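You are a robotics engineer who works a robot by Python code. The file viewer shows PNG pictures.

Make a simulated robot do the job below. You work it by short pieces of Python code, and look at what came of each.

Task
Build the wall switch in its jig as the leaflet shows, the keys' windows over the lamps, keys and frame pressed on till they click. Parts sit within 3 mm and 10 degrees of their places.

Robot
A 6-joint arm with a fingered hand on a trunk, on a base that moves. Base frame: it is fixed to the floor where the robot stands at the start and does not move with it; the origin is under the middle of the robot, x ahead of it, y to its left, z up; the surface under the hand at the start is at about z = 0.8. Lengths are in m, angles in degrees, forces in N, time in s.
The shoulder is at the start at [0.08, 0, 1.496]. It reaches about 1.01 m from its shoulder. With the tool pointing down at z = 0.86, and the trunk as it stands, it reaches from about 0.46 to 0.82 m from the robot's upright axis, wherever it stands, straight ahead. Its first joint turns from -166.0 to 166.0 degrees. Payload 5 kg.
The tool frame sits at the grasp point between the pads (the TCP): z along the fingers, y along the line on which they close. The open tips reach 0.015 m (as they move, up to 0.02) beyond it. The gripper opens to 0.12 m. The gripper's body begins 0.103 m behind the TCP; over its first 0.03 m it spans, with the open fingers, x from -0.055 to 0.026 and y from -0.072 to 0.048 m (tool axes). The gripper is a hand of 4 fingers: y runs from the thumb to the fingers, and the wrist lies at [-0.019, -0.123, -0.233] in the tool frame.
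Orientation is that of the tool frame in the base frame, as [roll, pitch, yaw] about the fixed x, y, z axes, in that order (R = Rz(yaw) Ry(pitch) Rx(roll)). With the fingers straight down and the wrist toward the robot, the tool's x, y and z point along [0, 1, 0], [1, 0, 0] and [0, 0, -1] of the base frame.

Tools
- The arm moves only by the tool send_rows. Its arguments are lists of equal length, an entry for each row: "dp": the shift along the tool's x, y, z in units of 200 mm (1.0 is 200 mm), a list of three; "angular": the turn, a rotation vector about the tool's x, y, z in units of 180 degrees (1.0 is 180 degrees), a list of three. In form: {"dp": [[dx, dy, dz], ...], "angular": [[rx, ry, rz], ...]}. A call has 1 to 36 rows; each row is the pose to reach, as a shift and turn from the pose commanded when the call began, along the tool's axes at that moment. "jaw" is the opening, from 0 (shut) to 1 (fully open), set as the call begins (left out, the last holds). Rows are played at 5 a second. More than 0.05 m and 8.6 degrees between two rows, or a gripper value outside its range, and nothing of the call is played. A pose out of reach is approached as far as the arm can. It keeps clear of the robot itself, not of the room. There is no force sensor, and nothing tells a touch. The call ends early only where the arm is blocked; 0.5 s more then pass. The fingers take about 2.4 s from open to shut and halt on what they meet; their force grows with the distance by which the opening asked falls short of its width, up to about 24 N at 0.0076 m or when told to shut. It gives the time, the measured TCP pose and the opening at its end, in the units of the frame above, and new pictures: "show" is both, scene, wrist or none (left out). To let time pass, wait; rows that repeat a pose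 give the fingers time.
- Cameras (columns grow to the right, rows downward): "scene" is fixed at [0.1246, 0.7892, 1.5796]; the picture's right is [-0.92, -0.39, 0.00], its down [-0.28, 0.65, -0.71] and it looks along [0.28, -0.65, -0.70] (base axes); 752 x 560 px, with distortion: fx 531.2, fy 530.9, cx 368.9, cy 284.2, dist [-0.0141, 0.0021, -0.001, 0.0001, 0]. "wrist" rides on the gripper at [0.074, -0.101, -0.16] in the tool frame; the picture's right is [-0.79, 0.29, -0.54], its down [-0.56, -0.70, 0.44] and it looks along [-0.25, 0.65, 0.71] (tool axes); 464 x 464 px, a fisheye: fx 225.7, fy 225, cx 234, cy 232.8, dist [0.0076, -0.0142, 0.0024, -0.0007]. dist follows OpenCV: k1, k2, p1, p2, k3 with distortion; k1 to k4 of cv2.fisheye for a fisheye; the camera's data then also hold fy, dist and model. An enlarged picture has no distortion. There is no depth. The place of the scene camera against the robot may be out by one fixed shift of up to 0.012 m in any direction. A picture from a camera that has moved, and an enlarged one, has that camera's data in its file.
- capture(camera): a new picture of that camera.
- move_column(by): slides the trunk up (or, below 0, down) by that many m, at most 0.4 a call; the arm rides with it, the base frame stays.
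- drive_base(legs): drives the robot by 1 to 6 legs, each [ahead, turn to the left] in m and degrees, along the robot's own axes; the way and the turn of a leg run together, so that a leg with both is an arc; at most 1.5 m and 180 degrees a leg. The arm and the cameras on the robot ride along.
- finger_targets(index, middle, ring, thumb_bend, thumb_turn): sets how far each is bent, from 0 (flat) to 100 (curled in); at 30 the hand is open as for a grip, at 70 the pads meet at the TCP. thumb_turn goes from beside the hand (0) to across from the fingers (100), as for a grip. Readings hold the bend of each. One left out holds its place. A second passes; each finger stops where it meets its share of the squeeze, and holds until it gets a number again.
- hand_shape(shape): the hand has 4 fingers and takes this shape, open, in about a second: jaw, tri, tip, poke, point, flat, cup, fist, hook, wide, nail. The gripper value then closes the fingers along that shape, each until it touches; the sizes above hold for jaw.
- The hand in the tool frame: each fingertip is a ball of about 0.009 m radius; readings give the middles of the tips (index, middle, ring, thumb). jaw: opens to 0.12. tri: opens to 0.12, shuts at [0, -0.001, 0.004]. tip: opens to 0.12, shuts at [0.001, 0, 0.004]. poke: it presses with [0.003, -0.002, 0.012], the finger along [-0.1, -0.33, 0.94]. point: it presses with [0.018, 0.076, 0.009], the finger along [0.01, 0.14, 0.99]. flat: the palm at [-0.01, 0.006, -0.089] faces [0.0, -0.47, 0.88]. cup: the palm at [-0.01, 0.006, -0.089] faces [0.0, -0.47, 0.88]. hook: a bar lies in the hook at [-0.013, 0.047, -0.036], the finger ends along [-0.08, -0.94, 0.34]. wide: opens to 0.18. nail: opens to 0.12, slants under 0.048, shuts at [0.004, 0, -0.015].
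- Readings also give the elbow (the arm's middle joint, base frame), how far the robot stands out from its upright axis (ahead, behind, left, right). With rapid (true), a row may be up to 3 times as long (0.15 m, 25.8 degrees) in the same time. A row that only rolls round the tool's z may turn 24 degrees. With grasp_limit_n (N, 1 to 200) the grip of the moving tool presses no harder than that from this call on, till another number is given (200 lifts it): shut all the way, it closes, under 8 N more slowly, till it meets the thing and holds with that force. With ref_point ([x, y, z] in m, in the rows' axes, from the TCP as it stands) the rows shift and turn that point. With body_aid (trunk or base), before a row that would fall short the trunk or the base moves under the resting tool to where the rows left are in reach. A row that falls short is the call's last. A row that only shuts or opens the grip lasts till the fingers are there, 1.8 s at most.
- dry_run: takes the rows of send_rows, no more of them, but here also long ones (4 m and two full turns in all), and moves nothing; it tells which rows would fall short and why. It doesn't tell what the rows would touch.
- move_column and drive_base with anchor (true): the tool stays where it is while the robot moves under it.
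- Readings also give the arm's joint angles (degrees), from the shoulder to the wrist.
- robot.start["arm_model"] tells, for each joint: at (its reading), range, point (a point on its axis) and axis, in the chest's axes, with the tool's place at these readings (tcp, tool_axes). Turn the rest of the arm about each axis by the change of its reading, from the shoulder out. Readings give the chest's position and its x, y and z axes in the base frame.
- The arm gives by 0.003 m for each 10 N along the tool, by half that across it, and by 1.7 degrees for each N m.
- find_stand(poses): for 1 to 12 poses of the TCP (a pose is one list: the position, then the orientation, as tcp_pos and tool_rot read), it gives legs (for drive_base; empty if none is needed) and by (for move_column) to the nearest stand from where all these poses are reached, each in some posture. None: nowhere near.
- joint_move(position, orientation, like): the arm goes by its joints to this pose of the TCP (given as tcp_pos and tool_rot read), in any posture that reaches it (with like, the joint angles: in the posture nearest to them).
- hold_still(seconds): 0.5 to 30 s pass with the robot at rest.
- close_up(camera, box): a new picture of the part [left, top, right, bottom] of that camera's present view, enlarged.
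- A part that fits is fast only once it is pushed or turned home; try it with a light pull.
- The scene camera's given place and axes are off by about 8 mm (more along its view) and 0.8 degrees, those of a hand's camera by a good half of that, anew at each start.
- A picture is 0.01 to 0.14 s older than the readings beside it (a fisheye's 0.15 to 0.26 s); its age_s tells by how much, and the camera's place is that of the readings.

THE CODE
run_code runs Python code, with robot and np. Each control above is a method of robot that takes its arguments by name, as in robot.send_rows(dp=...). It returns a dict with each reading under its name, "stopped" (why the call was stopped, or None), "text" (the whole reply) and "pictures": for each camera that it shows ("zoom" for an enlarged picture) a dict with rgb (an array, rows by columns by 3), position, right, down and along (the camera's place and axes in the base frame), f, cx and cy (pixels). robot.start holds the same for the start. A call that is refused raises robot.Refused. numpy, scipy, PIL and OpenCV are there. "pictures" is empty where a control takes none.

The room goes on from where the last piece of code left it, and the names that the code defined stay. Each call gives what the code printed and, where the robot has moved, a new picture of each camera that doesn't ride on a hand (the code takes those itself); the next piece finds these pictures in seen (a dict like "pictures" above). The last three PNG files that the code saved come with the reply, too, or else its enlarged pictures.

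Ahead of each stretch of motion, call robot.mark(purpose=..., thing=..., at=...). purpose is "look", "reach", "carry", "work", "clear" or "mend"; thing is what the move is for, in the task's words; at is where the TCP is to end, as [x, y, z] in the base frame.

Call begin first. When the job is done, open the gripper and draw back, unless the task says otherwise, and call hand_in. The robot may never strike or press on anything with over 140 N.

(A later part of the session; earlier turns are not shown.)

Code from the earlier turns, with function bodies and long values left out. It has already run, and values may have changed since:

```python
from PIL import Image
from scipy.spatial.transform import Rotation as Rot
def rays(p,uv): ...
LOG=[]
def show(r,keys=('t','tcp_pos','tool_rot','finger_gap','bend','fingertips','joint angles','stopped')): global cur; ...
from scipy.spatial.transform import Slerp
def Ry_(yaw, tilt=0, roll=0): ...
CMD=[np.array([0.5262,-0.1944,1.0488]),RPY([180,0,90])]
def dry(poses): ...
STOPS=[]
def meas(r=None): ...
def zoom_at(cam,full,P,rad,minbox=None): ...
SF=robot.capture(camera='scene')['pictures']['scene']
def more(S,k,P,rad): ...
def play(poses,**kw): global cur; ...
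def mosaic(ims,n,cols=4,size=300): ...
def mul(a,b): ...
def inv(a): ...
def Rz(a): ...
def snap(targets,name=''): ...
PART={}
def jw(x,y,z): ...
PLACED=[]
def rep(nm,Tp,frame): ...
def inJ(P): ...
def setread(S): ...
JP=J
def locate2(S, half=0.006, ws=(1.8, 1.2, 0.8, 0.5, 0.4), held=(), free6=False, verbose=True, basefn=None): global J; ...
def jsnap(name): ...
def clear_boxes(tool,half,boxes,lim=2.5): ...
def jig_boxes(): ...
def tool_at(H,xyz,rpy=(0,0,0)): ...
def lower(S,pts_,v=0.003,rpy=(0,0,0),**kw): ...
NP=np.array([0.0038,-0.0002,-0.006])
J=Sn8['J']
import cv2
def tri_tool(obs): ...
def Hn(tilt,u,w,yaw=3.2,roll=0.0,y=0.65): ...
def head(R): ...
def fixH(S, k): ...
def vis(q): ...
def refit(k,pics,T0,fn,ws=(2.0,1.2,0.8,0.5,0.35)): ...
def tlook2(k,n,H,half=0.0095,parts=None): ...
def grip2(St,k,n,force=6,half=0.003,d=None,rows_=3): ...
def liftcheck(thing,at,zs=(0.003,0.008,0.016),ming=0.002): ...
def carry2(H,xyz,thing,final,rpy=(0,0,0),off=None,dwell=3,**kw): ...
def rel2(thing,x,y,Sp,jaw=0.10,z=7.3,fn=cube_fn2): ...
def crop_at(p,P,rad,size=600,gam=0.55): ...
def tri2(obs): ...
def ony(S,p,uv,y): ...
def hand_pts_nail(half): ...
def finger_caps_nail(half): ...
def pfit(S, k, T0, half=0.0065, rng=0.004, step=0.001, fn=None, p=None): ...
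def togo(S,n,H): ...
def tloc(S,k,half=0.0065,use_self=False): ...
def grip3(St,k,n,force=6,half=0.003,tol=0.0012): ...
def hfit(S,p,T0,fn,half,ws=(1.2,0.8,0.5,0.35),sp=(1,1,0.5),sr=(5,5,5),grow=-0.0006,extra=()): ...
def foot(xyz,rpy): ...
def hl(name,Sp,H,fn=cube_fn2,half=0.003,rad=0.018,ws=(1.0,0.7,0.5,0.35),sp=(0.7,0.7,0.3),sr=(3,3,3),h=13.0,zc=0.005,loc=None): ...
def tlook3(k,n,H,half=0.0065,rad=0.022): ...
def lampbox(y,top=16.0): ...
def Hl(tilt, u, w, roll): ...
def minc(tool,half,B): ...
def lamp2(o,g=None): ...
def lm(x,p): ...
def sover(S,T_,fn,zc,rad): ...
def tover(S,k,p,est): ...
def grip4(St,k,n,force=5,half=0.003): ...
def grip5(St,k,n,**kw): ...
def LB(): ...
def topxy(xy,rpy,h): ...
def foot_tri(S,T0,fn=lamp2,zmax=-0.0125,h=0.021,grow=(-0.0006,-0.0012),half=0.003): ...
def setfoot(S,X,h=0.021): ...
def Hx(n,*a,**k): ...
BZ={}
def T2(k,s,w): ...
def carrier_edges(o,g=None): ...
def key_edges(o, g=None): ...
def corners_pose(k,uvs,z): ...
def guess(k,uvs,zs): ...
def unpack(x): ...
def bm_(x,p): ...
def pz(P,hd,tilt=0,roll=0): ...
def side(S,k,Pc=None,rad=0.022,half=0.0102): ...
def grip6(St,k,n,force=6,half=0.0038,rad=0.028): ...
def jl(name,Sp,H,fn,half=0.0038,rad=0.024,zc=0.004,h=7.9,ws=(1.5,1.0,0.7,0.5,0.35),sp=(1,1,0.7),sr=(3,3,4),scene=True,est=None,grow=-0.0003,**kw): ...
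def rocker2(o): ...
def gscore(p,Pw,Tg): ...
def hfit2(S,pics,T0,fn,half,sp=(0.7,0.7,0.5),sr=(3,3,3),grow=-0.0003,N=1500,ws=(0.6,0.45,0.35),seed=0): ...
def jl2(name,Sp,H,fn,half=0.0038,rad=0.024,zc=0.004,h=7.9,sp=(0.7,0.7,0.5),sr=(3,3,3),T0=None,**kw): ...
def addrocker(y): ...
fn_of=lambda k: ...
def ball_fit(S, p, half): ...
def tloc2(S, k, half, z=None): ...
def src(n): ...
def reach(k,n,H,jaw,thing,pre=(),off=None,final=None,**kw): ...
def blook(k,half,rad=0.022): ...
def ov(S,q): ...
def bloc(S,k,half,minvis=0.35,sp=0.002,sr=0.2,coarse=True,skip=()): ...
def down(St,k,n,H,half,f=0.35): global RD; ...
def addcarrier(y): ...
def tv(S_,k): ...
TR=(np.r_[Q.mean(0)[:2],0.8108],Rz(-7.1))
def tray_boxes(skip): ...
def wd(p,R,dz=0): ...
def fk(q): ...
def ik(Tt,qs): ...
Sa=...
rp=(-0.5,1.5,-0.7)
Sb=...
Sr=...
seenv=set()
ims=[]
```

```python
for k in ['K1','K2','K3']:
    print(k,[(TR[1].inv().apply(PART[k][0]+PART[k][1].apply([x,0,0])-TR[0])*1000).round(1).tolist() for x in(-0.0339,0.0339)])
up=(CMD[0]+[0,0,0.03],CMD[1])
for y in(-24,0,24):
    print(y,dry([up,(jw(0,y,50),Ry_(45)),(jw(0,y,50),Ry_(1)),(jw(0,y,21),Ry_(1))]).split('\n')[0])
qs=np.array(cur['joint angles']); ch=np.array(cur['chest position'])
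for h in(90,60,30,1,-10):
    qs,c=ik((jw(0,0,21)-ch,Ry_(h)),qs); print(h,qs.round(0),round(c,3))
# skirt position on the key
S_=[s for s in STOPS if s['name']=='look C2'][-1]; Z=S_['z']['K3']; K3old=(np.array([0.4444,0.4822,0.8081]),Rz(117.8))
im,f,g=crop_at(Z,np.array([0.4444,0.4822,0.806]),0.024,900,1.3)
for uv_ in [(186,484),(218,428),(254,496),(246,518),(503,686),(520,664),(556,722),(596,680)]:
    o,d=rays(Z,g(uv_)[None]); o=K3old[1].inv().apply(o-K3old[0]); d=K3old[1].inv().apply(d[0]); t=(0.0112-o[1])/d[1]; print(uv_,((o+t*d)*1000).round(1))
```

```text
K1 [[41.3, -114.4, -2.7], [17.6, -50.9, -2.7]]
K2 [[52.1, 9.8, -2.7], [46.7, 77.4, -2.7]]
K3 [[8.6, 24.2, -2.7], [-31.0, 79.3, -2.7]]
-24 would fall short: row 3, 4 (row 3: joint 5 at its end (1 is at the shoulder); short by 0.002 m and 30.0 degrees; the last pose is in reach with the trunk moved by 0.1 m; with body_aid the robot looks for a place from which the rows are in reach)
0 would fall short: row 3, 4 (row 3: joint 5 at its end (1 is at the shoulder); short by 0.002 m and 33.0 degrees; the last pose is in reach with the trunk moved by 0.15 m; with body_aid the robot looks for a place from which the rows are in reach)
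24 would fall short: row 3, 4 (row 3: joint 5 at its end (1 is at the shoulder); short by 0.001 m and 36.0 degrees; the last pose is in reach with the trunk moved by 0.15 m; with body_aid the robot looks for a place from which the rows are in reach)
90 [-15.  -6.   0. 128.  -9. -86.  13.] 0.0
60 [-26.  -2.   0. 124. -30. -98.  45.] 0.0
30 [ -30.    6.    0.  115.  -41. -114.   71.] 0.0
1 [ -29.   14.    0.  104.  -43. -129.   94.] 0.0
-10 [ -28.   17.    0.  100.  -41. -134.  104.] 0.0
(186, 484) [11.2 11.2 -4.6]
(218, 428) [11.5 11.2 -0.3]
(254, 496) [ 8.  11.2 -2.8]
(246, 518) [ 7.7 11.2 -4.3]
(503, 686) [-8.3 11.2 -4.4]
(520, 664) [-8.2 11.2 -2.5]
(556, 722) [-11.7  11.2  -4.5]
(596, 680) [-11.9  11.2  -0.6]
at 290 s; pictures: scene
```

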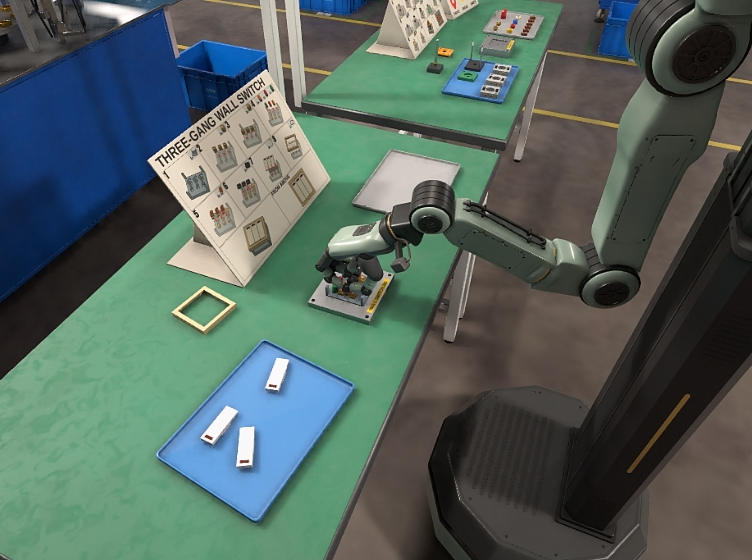

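```python
def qat(p,R,dz,q0=None):
    q,c=ik((np.array(p)-ch-[0,0,dz],R),np.array(q0 if q0 is not None else [-29,14,0,104,-43,-110,94.])); return q.round(0).tolist(),round(c,2)
for dz in(0.13,0.16,0.19,0.22):
    print('dz',dz)
    for y,z,tilt,roll in((24,21,0,0),(24,50,0,0),(-24,21,0,0),(24,21,6,0),(24,21,-3,0),(24,21,0,-3),(24,21,0,3)):
        print('  ',y,z,tilt,roll,qat(jw(0,y,z),Ry_(0,tilt,roll),dz))
    for k in['K1','K2','K3']:
        R=Ry_(PART[k][1].as_euler('xyz',degrees=True)[2]); print('  ',k,round(wd(PART[k][0]-[0,0,0.003],R,dz-0.054),3))
    print('   FR80',round(wd((0.68,0.261,0.805),Ry_(80),dz-0.054),3))
```

```text
dz 0.13
   24 21 0 0 ([-32.0, 12.0, 0.0, 84.0, -34.0, -114.0, 113.0], np.float64(0.0))
   24 50 0 0 ([-32.0, 13.0, 0.0, 88.0, -35.0, -118.0, 110.0], np.float64(0.0))
   -24 21 0 0 ([-27.0, 9.0, 0.0, 88.0, -35.0, -112.0, 107.0], np.float64(0.0))
   24 21 6 0 ([-34.0, 9.0, 0.0, 87.0, -36.0, -111.0, 117.0], np.float64(0.0))
   24 21 -3 0 ([-31.0, 14.0, 0.0, 82.0, -33.0, -115.0, 111.0], np.float64(0.0))
   24 21 0 -3 ([-33.0, 13.0, 0.0, 81.0, -36.0, -114.0, 114.0], np.float64(0.0))
   24 21 0 3 ([-31.0, 12.0, 0.0, 86.0, -32.0, -113.0, 112.0], np.float64(0.0))
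   K1 0.615
   K2 0.716
   K3 0.671
   FR80 0.732
dz 0.16
   24 21 0 0 ([-32.0, 13.0, 0.0, 78.0, -33.0, -109.0, 116.0], np.float64(0.0))
   24 50 0 0 ([-32.0, 12.0, 0.0, 84.0, -34.0, -114.0, 113.0], np.float64(0.0))
   -24 21 0 0 ([-27.0, 9.0, 0.0, 83.0, -34.0, -107.0, 111.0], np.float64(0.0))
   24 21 6 0 ([-34.0, 10.0, 0.0, 82.0, -35.0, -106.0, 120.0], np.float64(0.0))
   24 21 -3 0 ([-31.0, 14.0, 0.0, 76.0, -32.0, -111.0, 114.0], np.float64(0.0))
   24 21 0 -3 ([-33.0, 14.0, 0.0, 76.0, -35.0, -110.0, 117.0], np.float64(0.0))
   24 21 0 3 ([-31.0, 12.0, 0.0, 81.0, -31.0, -109.0, 115.0], np.float64(0.0))
   K1 0.636
   K2 0.735
   K3 0.69
   FR80 0.75
dz 0.19
   24 21 0 0 ([-32.0, 13.0, 0.0, 72.0, -32.0, -105.0, 119.0], np.float64(0.0))
   24 50 0 0 ([-32.0, 13.0, 0.0, 78.0, -33.0, -109.0, 116.0], np.float64(0.0))
   -24 21 0 0 ([-27.0, 10.0, 0.0, 77.0, -34.0, -103.0, 114.0], np.float64(0.0))
   24 21 6 0 ([-34.0, 10.0, 0.0, 76.0, -34.0, -102.0, 123.0], np.float64(0.0))
   24 21 -3 0 ([-31.0, 15.0, 0.0, 70.0, -31.0, -106.0, 117.0], np.float64(0.0))
   24 21 0 -3 ([-33.0, 15.0, 0.0, 69.0, -34.0, -106.0, 120.0], np.float64(0.0))
   24 21 0 3 ([-31.0, 12.0, 0.0, 75.0, -30.0, -104.0, 118.0], np.float64(0.0))
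   K1 0.657
   K2 0.753
   K3 0.71
   FR80 0.768
dz 0.22
   24 21 0 0 ([-32.0, 15.0, 0.0, 65.0, -31.0, -100.0, 122.0], np.float64(0.0))
   24 50 0 0 ([-32.0, 13.0, 0.0, 72.0, -32.0, -105.0, 119.0], np.float64(0.0))
   -24 21 0 0 ([-27.0, 11.0, 0.0, 71.0, -33.0, -99.0, 117.0], np.float64(0.0))
   24 21 6 0 ([-34.0, 11.0, 0.0, 69.0, -34.0, -98.0, 126.0], np.float64(0.0))
   24 21 -3 0 ([-31.0, 16.0, 0.0, 63.0, -30.0, -101.0, 120.0], np.float64(0.0))
   24 21 0 -3 ([-33.0, 16.0, 0.0, 62.0, -33.0, -101.0, 123.0], np.float64(0.0))
   24 21 0 3 ([-31.0, 13.0, 0.0, 68.0, -29.0, -99.0, 120.0], np.float64(0.0))
   K1 0.68
   K2 0.773
   K3 0.731
   FR80 0.787
at 290 s; pictures: none, as the robot has not moved
```

```python
robot.mark(purpose='clear',thing='carrier',at=(CMD[0]+[0,0,0.16]).round(4).tolist())
c0=np.array(cur['chest position'])
r=robot.move_column(by=0.16); show(r,('t','tcp_pos','tool_rot','joint angles','chest position','stopped'))
CMD[0]=CMD[0]+(np.array(r['chest position'])-c0); print(CMD[0],((meas()[0]-CMD[0])*1000).round(1))
zj=zoom_at('scene',SF,JP[0]+[0,0,0.012],0.06); BZ['jig_carriers']=zj
ims=[]
for y in(-24,0,24):
    T0=(jw(0,y,23.8),J[1]); z=zoom_at('scene',SF,T0[0],0.024,30); print(y,end=' '); T_=refit('C',[z],T0,carrier_edges,ws=(1.0,0.7,0.5,0.35)); rep('  carrier',T_,J); ims+=refit.ims
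mosaic(ims,'b.png',3,500)
Image.fromarray(cv2.resize(zj['rgb'],None,fx=1.7,fy=1.7,interpolation=cv2.INTER_CUBIC)).save('a.png')
```

```text
{'t': 292.2, 'tcp_pos': [0.4386, 0.1242, 0.9911], 'tool_rot': [174.4, -3.2, 90.4], 'joint angles': [-18.6, -9.2, 0.0, 127.9, -10.2, -77.2, 17.9], 'chest position': [-0.0598, 0.0004, 1.4868], 'stopped': None}
[0.4388 0.1263 0.9874] [-0.2 -2.1  3.7]
-24   fit n [59] med mm 0.041 inl 0.97
moved mm [-0.6   0.05] deg -0.1
  carrier [ -0.59 -23.94  23.8 ] [ 0.   0.  -0.1]
0   fit n [54] med mm 0.04 inl 0.81
moved mm [ 0.05 -0.1 ] deg 0.1
  carrier [ 0.04 -0.1  23.8 ] [0.  0.  0.1]
24   fit n [60] med mm 0.029 inl 0.9
moved mm [0.27 0.17] deg -0.2
  carrier [ 0.28 24.17 23.8 ] [ 0.   0.  -0.2]
at 292 s; pictures: scene, b.png, a.png
```

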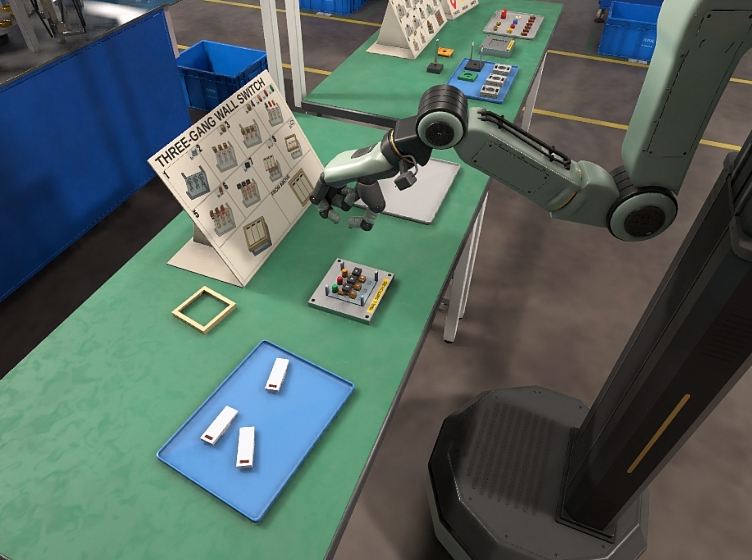

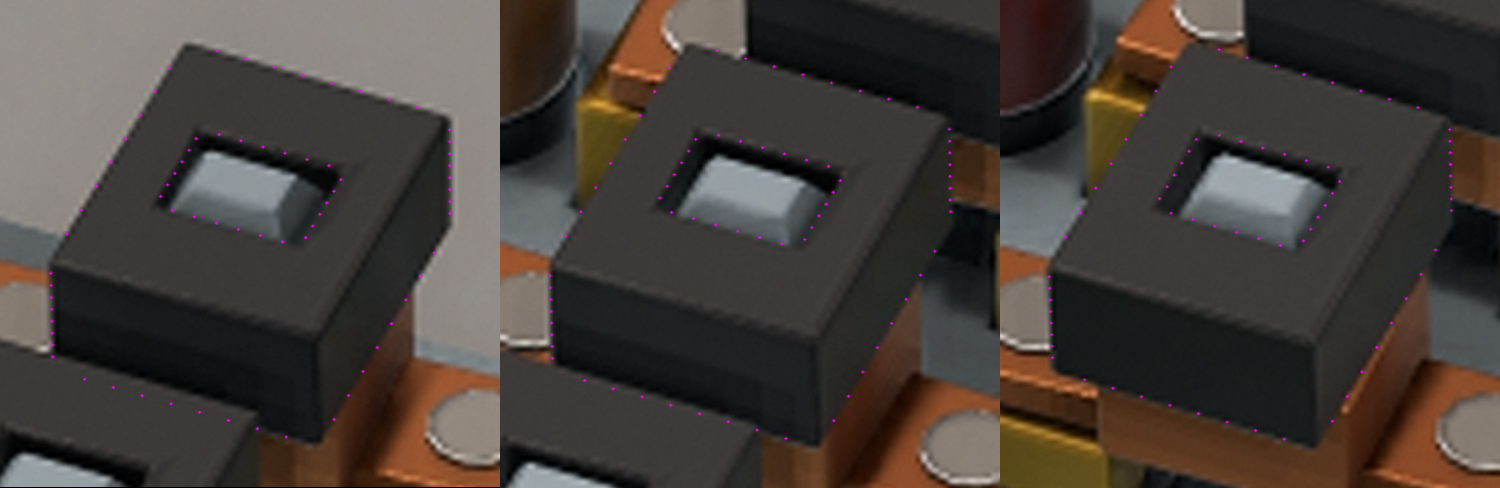

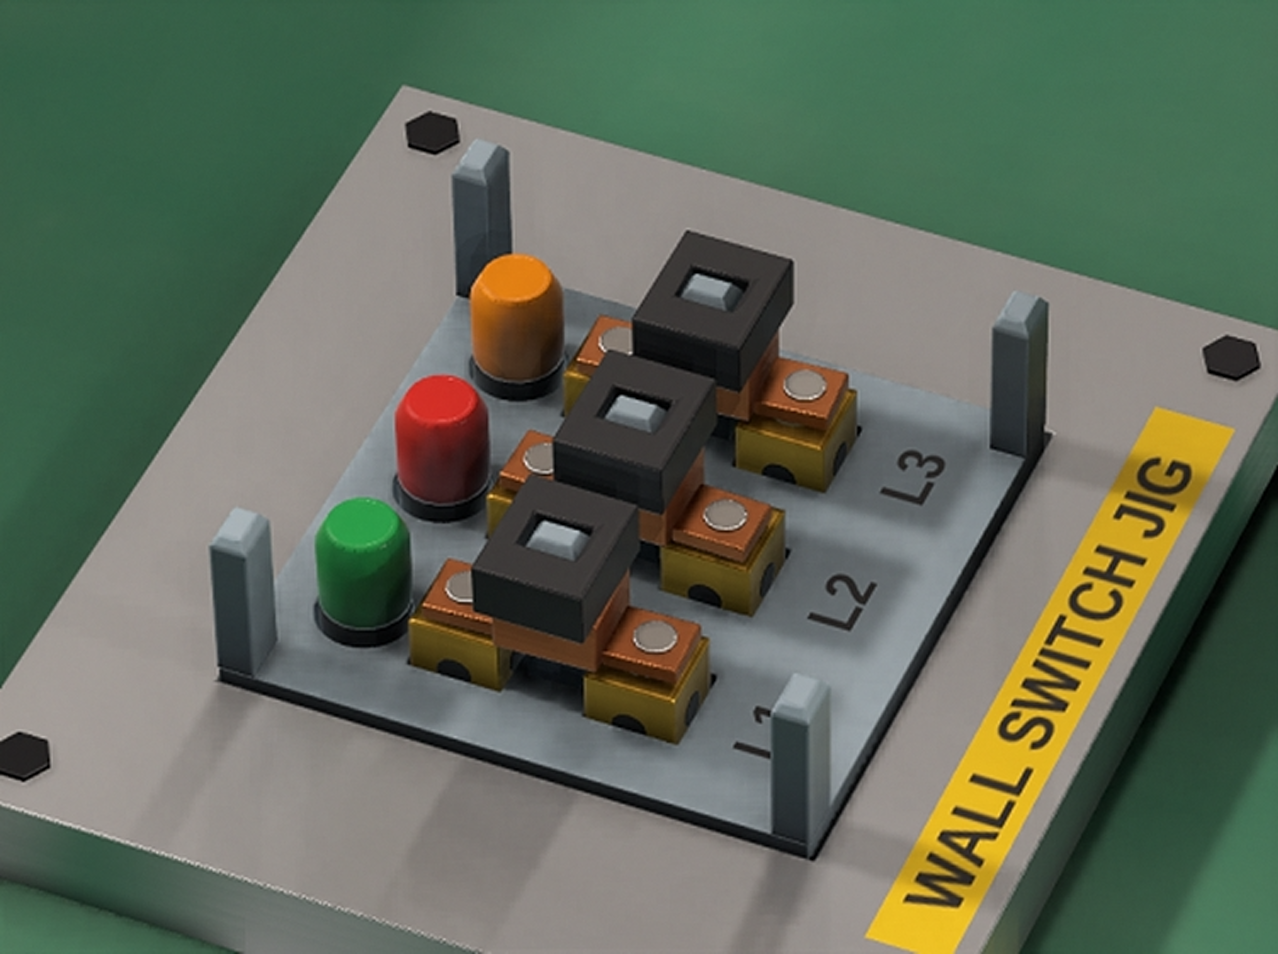

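```python
CMD[0]=CMD[0]-(np.array(cur['chest position'])-c0)+[0,0,0.16]; print(((meas()[0]-CMD[0])*1000).round(1))
def swoop(p1,R1,up1=0.02,h=0.06,vmax=0.042,v0=0.012,v1=0.005,wmax=7.0):
    p0,R0=CMD; p1=np.array(p1,float); b=p1+[0,0,up1]; t=np.linspace(0,1,60)[:,None]
    P=np.concatenate([(1-t)**2*p0+2*t*(1-t)*(b+[0,0,h])+t*t*b,b+(p1-b)*t])
    s=np.r_[0,np.cumsum(np.linalg.norm(np.diff(P,axis=0),axis=1))]+np.arange(len(P))*1e-9; L=s[-1]; s1=s[59]
    ang=np.degrees((R0.inv()*R1).magnitude()); sl=Slerp([0,1],Rot.concatenate([R0,R1])); vmax=min(vmax,wmax/max(ang,1e-6)*s1); out=[];x=0
    while x<L-1e-6:
        v=min(np.sqrt(v0**2+2*0.009*x),max(v1,np.sqrt(v1**2+2*0.006*(L-x))-0.006),vmax); x=L if L-x-v<0.002 else x+v
        out.append((np.array([np.interp(x,s,P[:,i]) for i in range(3)]),sl(min(1,x/s1))))
    return out
HK=Hn(5,-5,3.4,-2,-3,0.65); Hh=Hn(5,-5,10.0,-2,-3,0.65)
Tp=(PART['K1'][0],PART['K1'][1]*Rz(180)); tool=mul(Tp,inv(Hh)); OFFB=np.array([-0.0024,-0.0012,-0.0006])
print(head(tool[1]),clear_boxes(mul(Tp,inv(HK)),0.0145,tray_boxes('K1'),lim=4))
P=swoop(tool[0]-OFFB,tool[1]); P+=[P[-1]]*2; d=dry(P); assert d.startswith('every row'),d
robot.mark(purpose='reach',thing='key',at=(mul(Tp,inv(HK))[0]-OFFB).round(4).tolist()); print(len(P))
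r=play(P,jaw=0.195); print(r['joint angles'],r['chest position'],r['bend'])
RD=np.array([-0.0024,-0.0012,-0.0004])
St=blook('K1',0.0145,rad=0.042); bloc(St,'K1',0.0145)
St['P']=pfit(St,'K1',PART['K1'],0.0145,rng=0.002); togo(St,180,HK)
mosaic(bloc.ims+[pfit.im,side(St,'K1',half=0.0145,rad=0.04)],'a.png',3,600)
```

```text
[-0.2 -0.6 -0.5]
101.1 {}
15
t 295.3 tcp [0.4728 0.3454 0.8126] rot [176.8, -4.9, 101.1] err mm [ 0.5 -0.3  0.2] deg [-0.06 -0.21 -0.32] gap 0.0236 tips [[0.0034, 0.0209, -0.0153], [0.0033, -0.0216, -0.0169]] stopped None
[-40.7, 7.8, 0.0, 79.5, -19.6, -51.0, 38.7] [-0.06, 0.0005, 1.4868] [72.0, 93.0, 95.0, 48.0, 100.0]
coarse [-1.   0.5  0. ] ['K1', 'K2', 'K3']
  fit n [67, 94, 97] med mm 0.04 inl 0.89
  est [0.4703 0.3459 0.8117] vs cmd [-1.96  0.25 -0.74] [-0.01 -0.19 -0.17] vs est0 [ 0.61  0.14 -0.32]
  est-read [-2.79 -0.56 -0.72] [-0.03  0.02  0.1 ]
  fit n [71] med mm 0.034 inl 0.97
part moved [-0.   -0.01  0.  ] -0.1
to go mm [-0.44 -1.46 -6.46] deg [0.01 0.19 0.1 ] nails in part [-6.33  1.4   9.86]
at 295 s; pictures: scene, a.png
```

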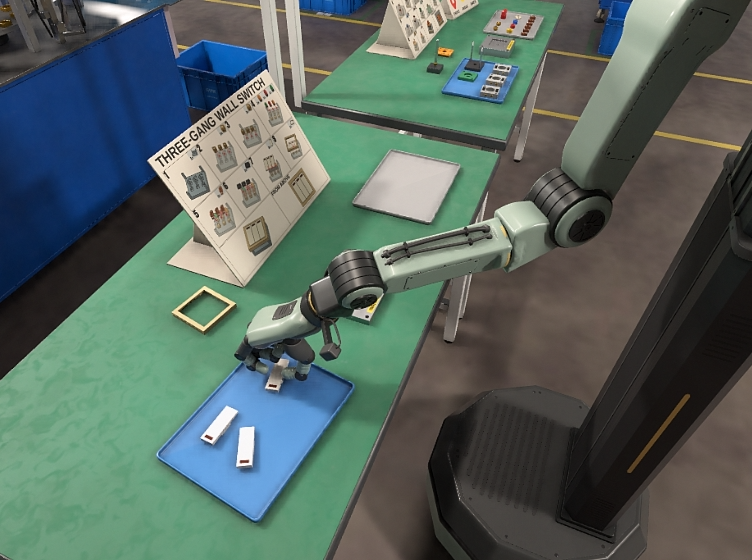

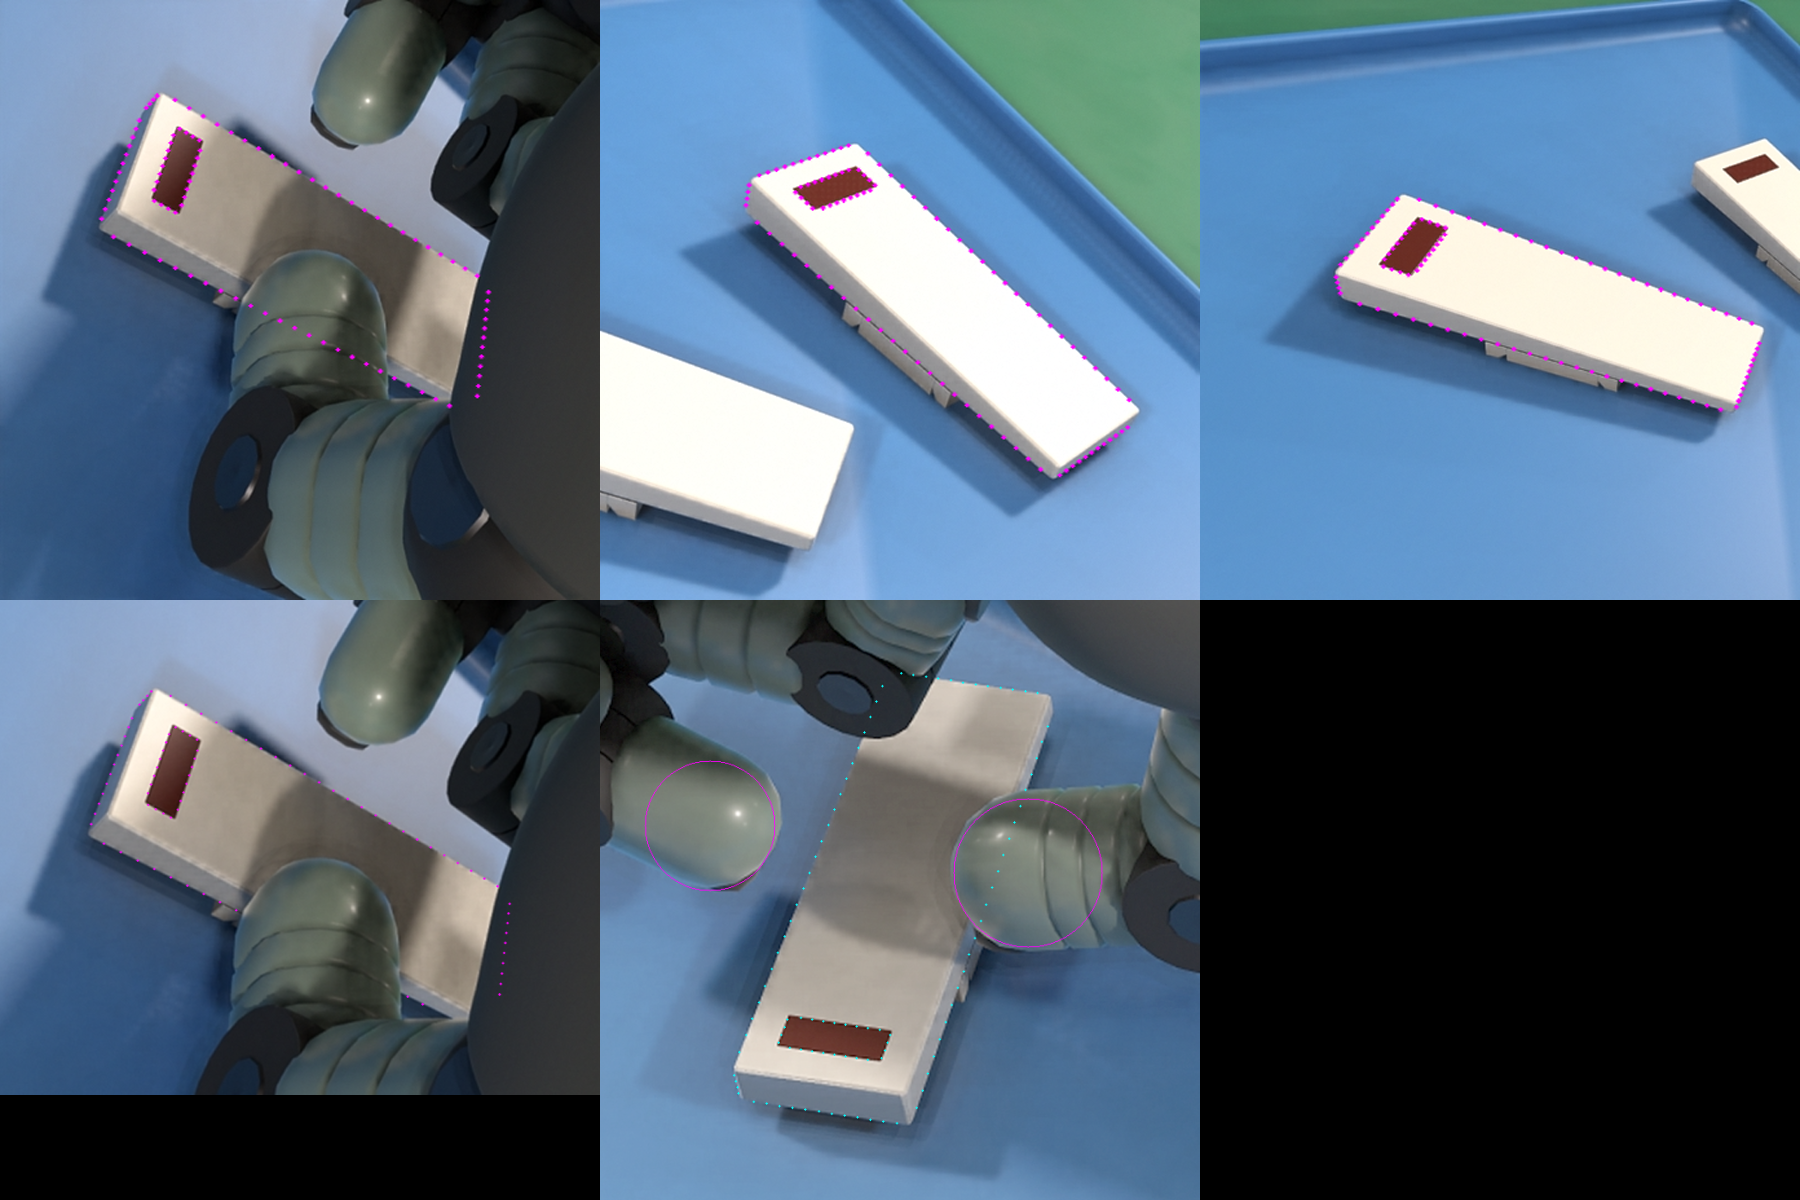

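```python
def down(St,k,n,H,half,f=0.45,rad=0.022,dz=-0.0002):
    d=St['d']+[0,0,dz]; p0,R0=CMD[0].copy(),CMD[1]
    Rn=Rot.from_rotvec([0,0,St['dR'].as_rotvec()[2]])*R0 if abs(np.degrees(St['dR'].as_rotvec()[2]))>1.0 else R0
    play([(p0+d*[1,1,f],Rn),(p0+d,Rn),(p0+d,Rn),(p0+d,Rn)]); print(cur['chest position'])
    S=blook(k,half,rad); S['est0']=(St['est'][0]+d,Rn*R0.inv()*St['est'][1]); bloc(S,k,half,sp=0.001,sr=0.12)
    S['P']=pfit(S,k,PART[k],half,rng=0.002); togo(S,n,H)
    mosaic([pfit.im,side(S,k,half=half,rad=rad)],'a.png',2,600); return S
St2=down(St,'K1',180,HK,0.0145,rad=0.04)
```

```text
t 296.2 tcp [0.4717 0.3438 0.8058] rot [176.8, -4.9, 101.1] err mm [-0.1 -0.4  0. ] deg [-0.06 -0.21 -0.32] gap 0.0236 tips [[0.0034, 0.0209, -0.0153], [0.0033, -0.0216, -0.0169]] stopped None
[-0.0598, 0.0006, 1.4868]
coarse [0.  0.5 0. ] ['K1', 'K2', 'K3']
  fit n [70, 91, 93] med mm 0.047 inl 0.9
  est [0.4695 0.3446 0.8054] vs cmd [-2.29  0.41 -0.41] [ 0.11 -0.28 -0.1 ] vs est0 [-0.33 -0.34  0.33]
  est-read [-2.38 -0.1  -0.38] [ 0.07 -0.05  0.2 ]
  fit n [76] med mm 0.035 inl 0.99
part moved [0.02 0.01 0.  ] -0.1
to go mm [ 0.34 -0.14 -0.13] deg [-0.11  0.28  0.05] nails in part [-5.21  0.32  3.53]
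at 296 s; pictures: scene, a.png
```

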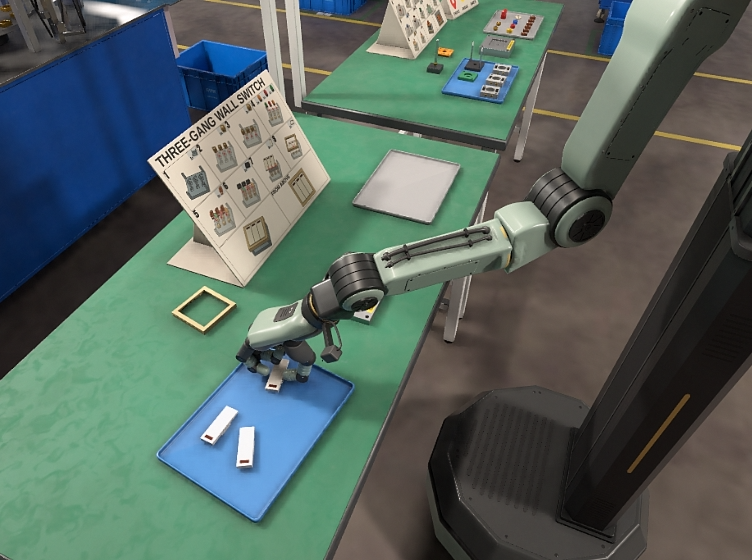

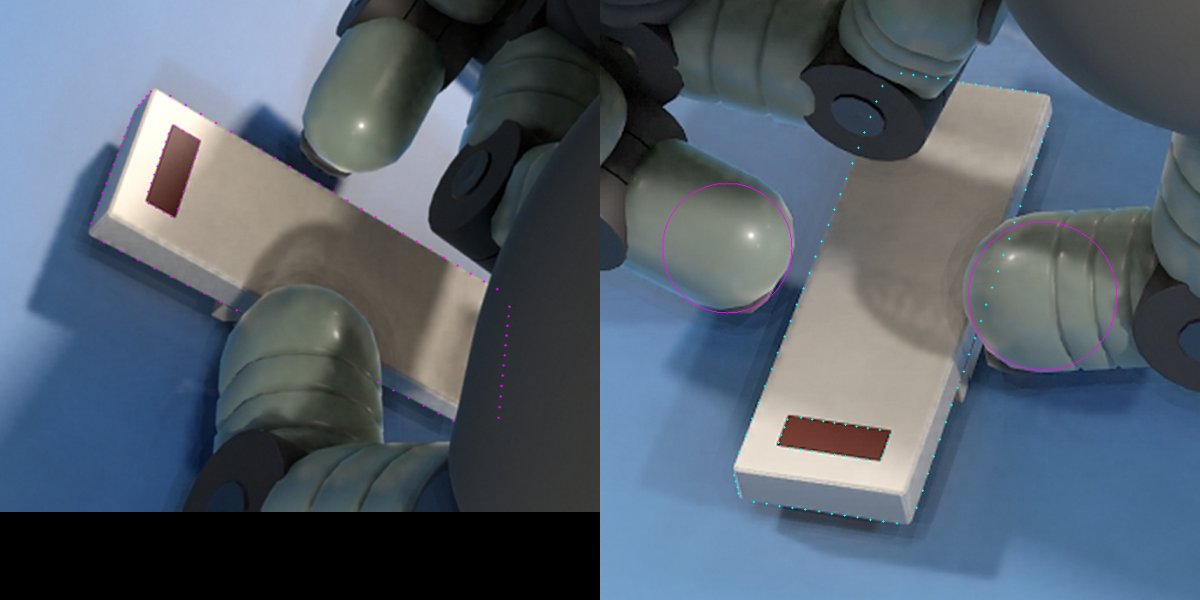

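```python
St2['d']=np.zeros(3); St2['dR']=Rot.identity()
Sg=grip6(St2,'K1',180,force=7,half=0.0113,rad=0.042)
Hk=mul(Sg['H'],(np.zeros(3),Rz(180))); rep('key in tool',Hk,(np.zeros(3),Rot.identity()))
PLACED[-3:]=[(np.array([0,y,23.8])/1000,np.array([14.7,17.6,7.8])/1000) for y in(-24,0,24)]
tl=tool_at(Hk,(0,-24,23.8)); print(head(tl[1]),clear_boxes(tl,0.0113,jig_boxes(),lim=4),clear_boxes(tl,0.0145,jig_boxes(),lim=4))
```

```text
t 297.5 tcp [0.4717 0.3436 0.8061] rot [176.8, -4.9, 101.1] err mm [-0.1 -0.6  0.3] deg [-0.06 -0.21 -0.32] gap 0.0173 tips [[0.0053, 0.0171, -0.0149], [0.003, -0.02, -0.0176]] stopped None
[73.0, 97.0, 99.0, 48.0, 100.0]
  fit n [63] med mm 0.059 inl 0.85
part moved [-0.62 -0.05  0.  ] 0.7
in tool [-1.64 -1.13 -2.99] [176.5   4.9 177. ]
nails in part [-5.11  0.99  3.53]
key in tool [-1.64 -1.13 -2.99] [-176.5   -4.9   -3. ]
358.3 {'post1': (2.7, 'tnail'), 'placed16': (1.7, 'tnail'), 'placed15': (2.7, 'tnail')} {'post1': (2.3, 'tnail'), 'placed16': (1.4, 'tnail')}
at 298 s; pictures: scene, a.png
```

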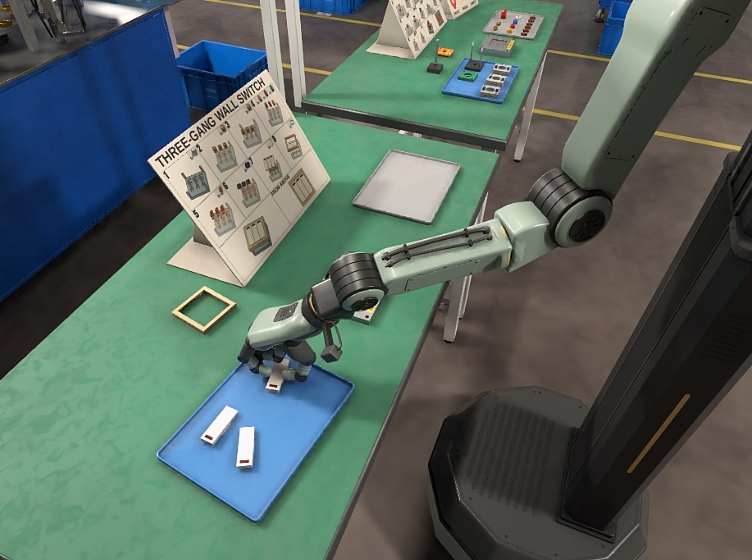

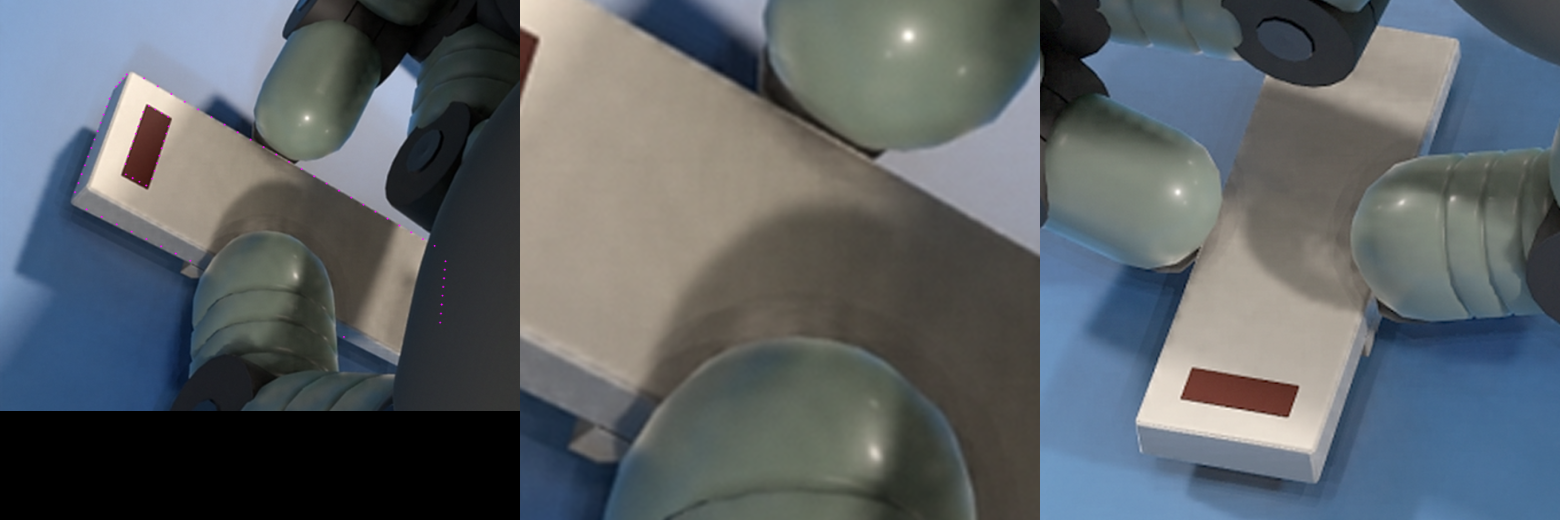

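```python
OFF1=np.array([-0.0013,0.0,-0.0005])
ok=liftcheck('key',tool_at(Hk,(0,-24,23.8))[0]-OFF1,ming=0.012); print(ok)
Sl=snap({'K':(mul(meas(),Hk)[0],0.042)},'lifted K1'); setread(Sl); Sl['est']=Sl['read']
T_=hfit2(Sl,[Sl['z']['K']],mul(Sl['est'],Hk),key_edges,0.0113,sp=(0.5,0.5,0.3),sr=(3,4,2)); rep('in tool',T_,Sl['est']); Hk2=mul(inv(Sl['est']),T_); iml=hfit2.ims[0]
print(np.degrees((Hk[1].inv()*Hk2[1]).as_rotvec()).round(1))
mosaic([iml],'b.png',1,700)
if ok and np.degrees((Hk[1].inv()*Hk2[1]).magnitude())<5:
    carry2(Hk,(0,-24,33.0),'key',(0,-24,23.8),off=OFF1,up0=0.015,up1=0.015)
    print(cur['joint angles'],cur['chest position'])
    S=jsnap('hover K1'); mosaic([S['full']['rgb'],S['z']['jig']['rgb'],S['scene']['base']['rgb']],'a.png',3,640)
```

```text
t 298.5 tcp [0.4713 0.3429 0.8218] rot [176.8, -4.9, 101.1] err mm [-0.5 -1.3  0. ] deg [-0.06 -0.21 -0.32] gap 0.0172 tips [[0.0053, 0.0171, -0.0149], [0.003, -0.02, -0.0176]] stopped None
True
  fit n [67] med mm 0.022 inl 0.96
in tool [-1.47 -1.26 -2.94] [-178.5   -4.8   -2.4]
[-2.  -0.1 -0.6]
22 rows
t 303.0 tcp [0.4408 0.0745 0.8455] rot [176.7, -5.2, -1.1] err mm [ 0.   0.5 -1. ] deg [-0.02 -0.14  0.28] gap 0.0166 tips [[0.0049, 0.0173, -0.0148], [0.0025, -0.0189, -0.017]] stopped None
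[-28.8, 8.3, 0.0, 84.6, -38.6, -107.6, 114.7] [-0.0599, 0.0005, 1.4868]
at 303 s; pictures: scene, b.png, a.png
```

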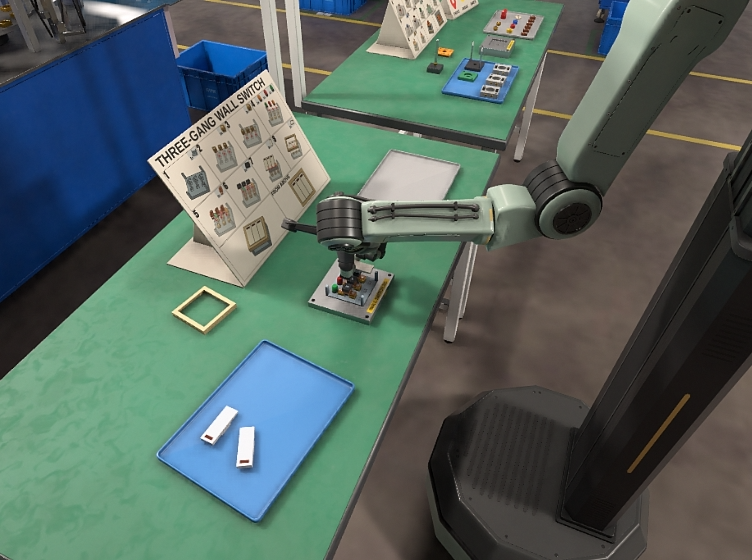

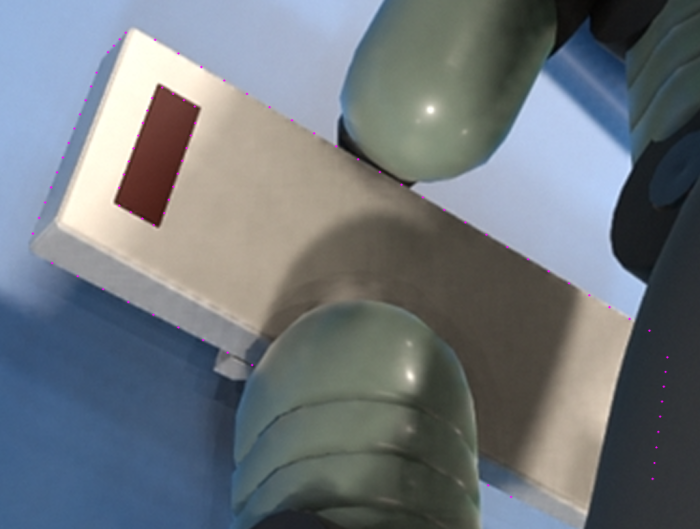

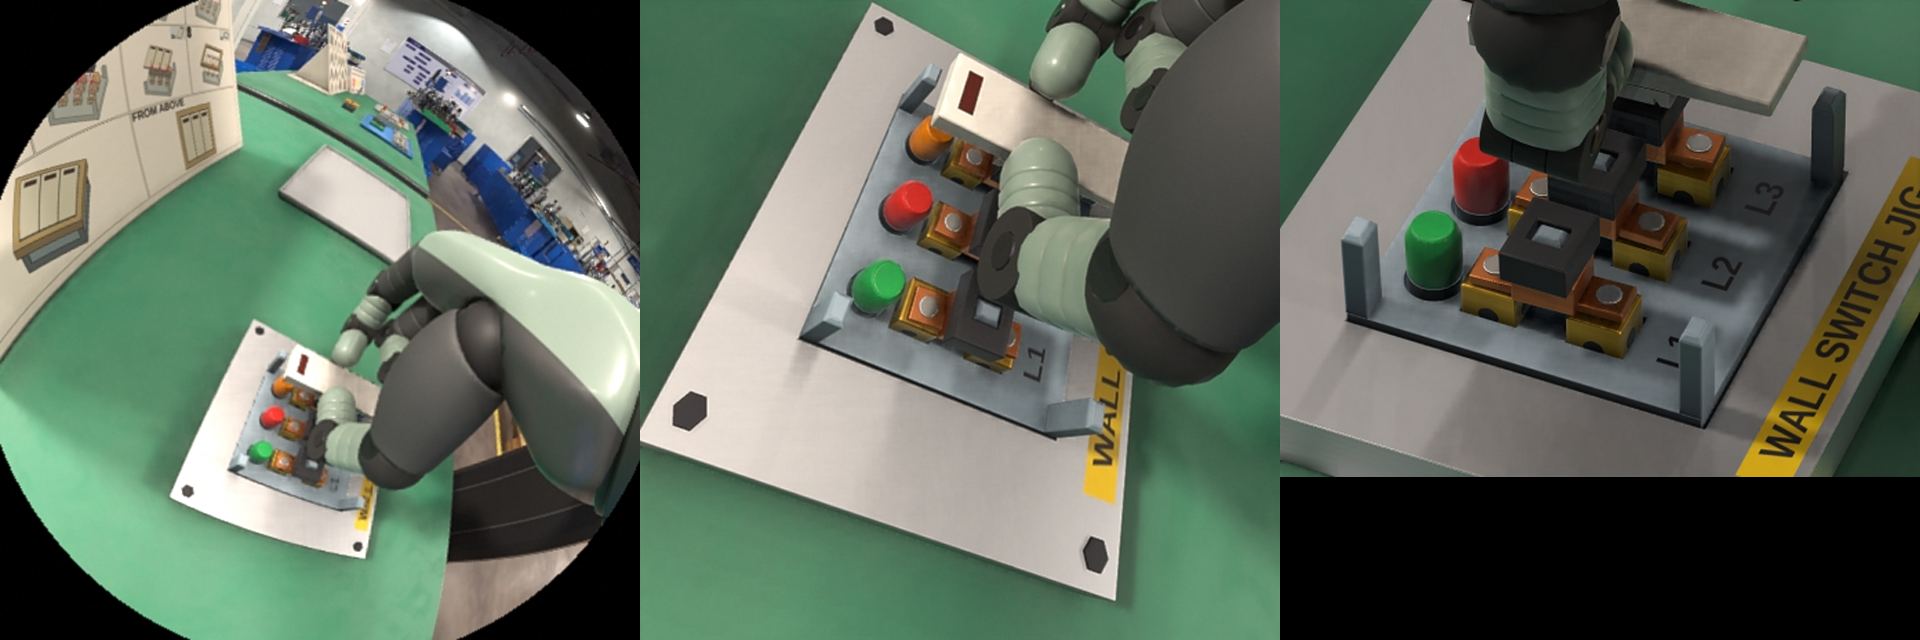

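```python
_fc=finger_caps_nail
def finger_caps(half): return _fc(half)+[(np.array([0.0,-0.044-half,-0.062]),np.array([-0.005,-0.03,-0.11]),0.021),(np.array([-0.012,0.0,-0.055]),np.array([-0.034,-0.005,-0.065]),0.012)]
def kl(name,Sp,H,half=0.0113,sp=(0.7,0.7,0.5),sr=(3,3,2),T0=None,y=-24,z=33,**kw):
    S=jsnap(name); more(S,'lab2',jw(20,40,0),0.05)
    S['est']=(S['read'][0]+(Sp['est'][0]-Sp['read'][0]),S['read'][1])
    Tk=T0 or mul(S['est'],H); e=mul(inv(J),Tk)[0]
    locate2(S,half=half,held=[(e+[0,0,0.007],np.array([0.069,0.024,0.009]))],**kw); S['ims']=locate2.ims
    print('nails at',inJ(S['est'][0]+S['est'][1].apply(NP)).round(2))
    T0=T0 or mul(S['est'],H); more(S,'cube',T0[0],0.042); S['scene']['cube']=zoom_at('scene',SF,T0[0],0.044,30)
    S['T']=hfit2(S,[S['z']['cube'],S['scene']['cube']],T0,key_edges,half,sp=sp,sr=sr); rep('key',S['T'],J); S['H']=mul(inv(S['est']),S['T']); rep('in tool',S['T'],S['est'])
    mosaic(hfit2.ims+[S['scene']['cube']['rgb']],'a.png',3,620); return S
Sa=kl('hover K1',Sr,Hk2,ws=(2.5,1.8,1.2,0.8,0.5,0.4))
mosaic(Sa['ims'],'b.png',4,480)
```

```text
fit n [67, 11, 167, 0, 85, 102, 88] med mm 0.051 inl 0.95
  vs cmd [-0.08 -0.34  0.1 ] [ 0.09 -0.21  0.13] vs read [-0.58 -0.64  0.57] [ 0.17 -0.01 -0.12]
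  base in jig [ 0.36  0.08 -0.01] [ 0.  -0.1  0. ]
nails at [  6.34 -25.19  37.35]
  fit n [69, 32] med mm 0.072 inl 0.85
key [  1.23 -24.92  33.51] [2.1 1.6 1.4]
in tool [-1.65 -0.44 -2.64] [-174.3   -6.6   -4.3]
at 303 s; pictures: a.png, b.png
```

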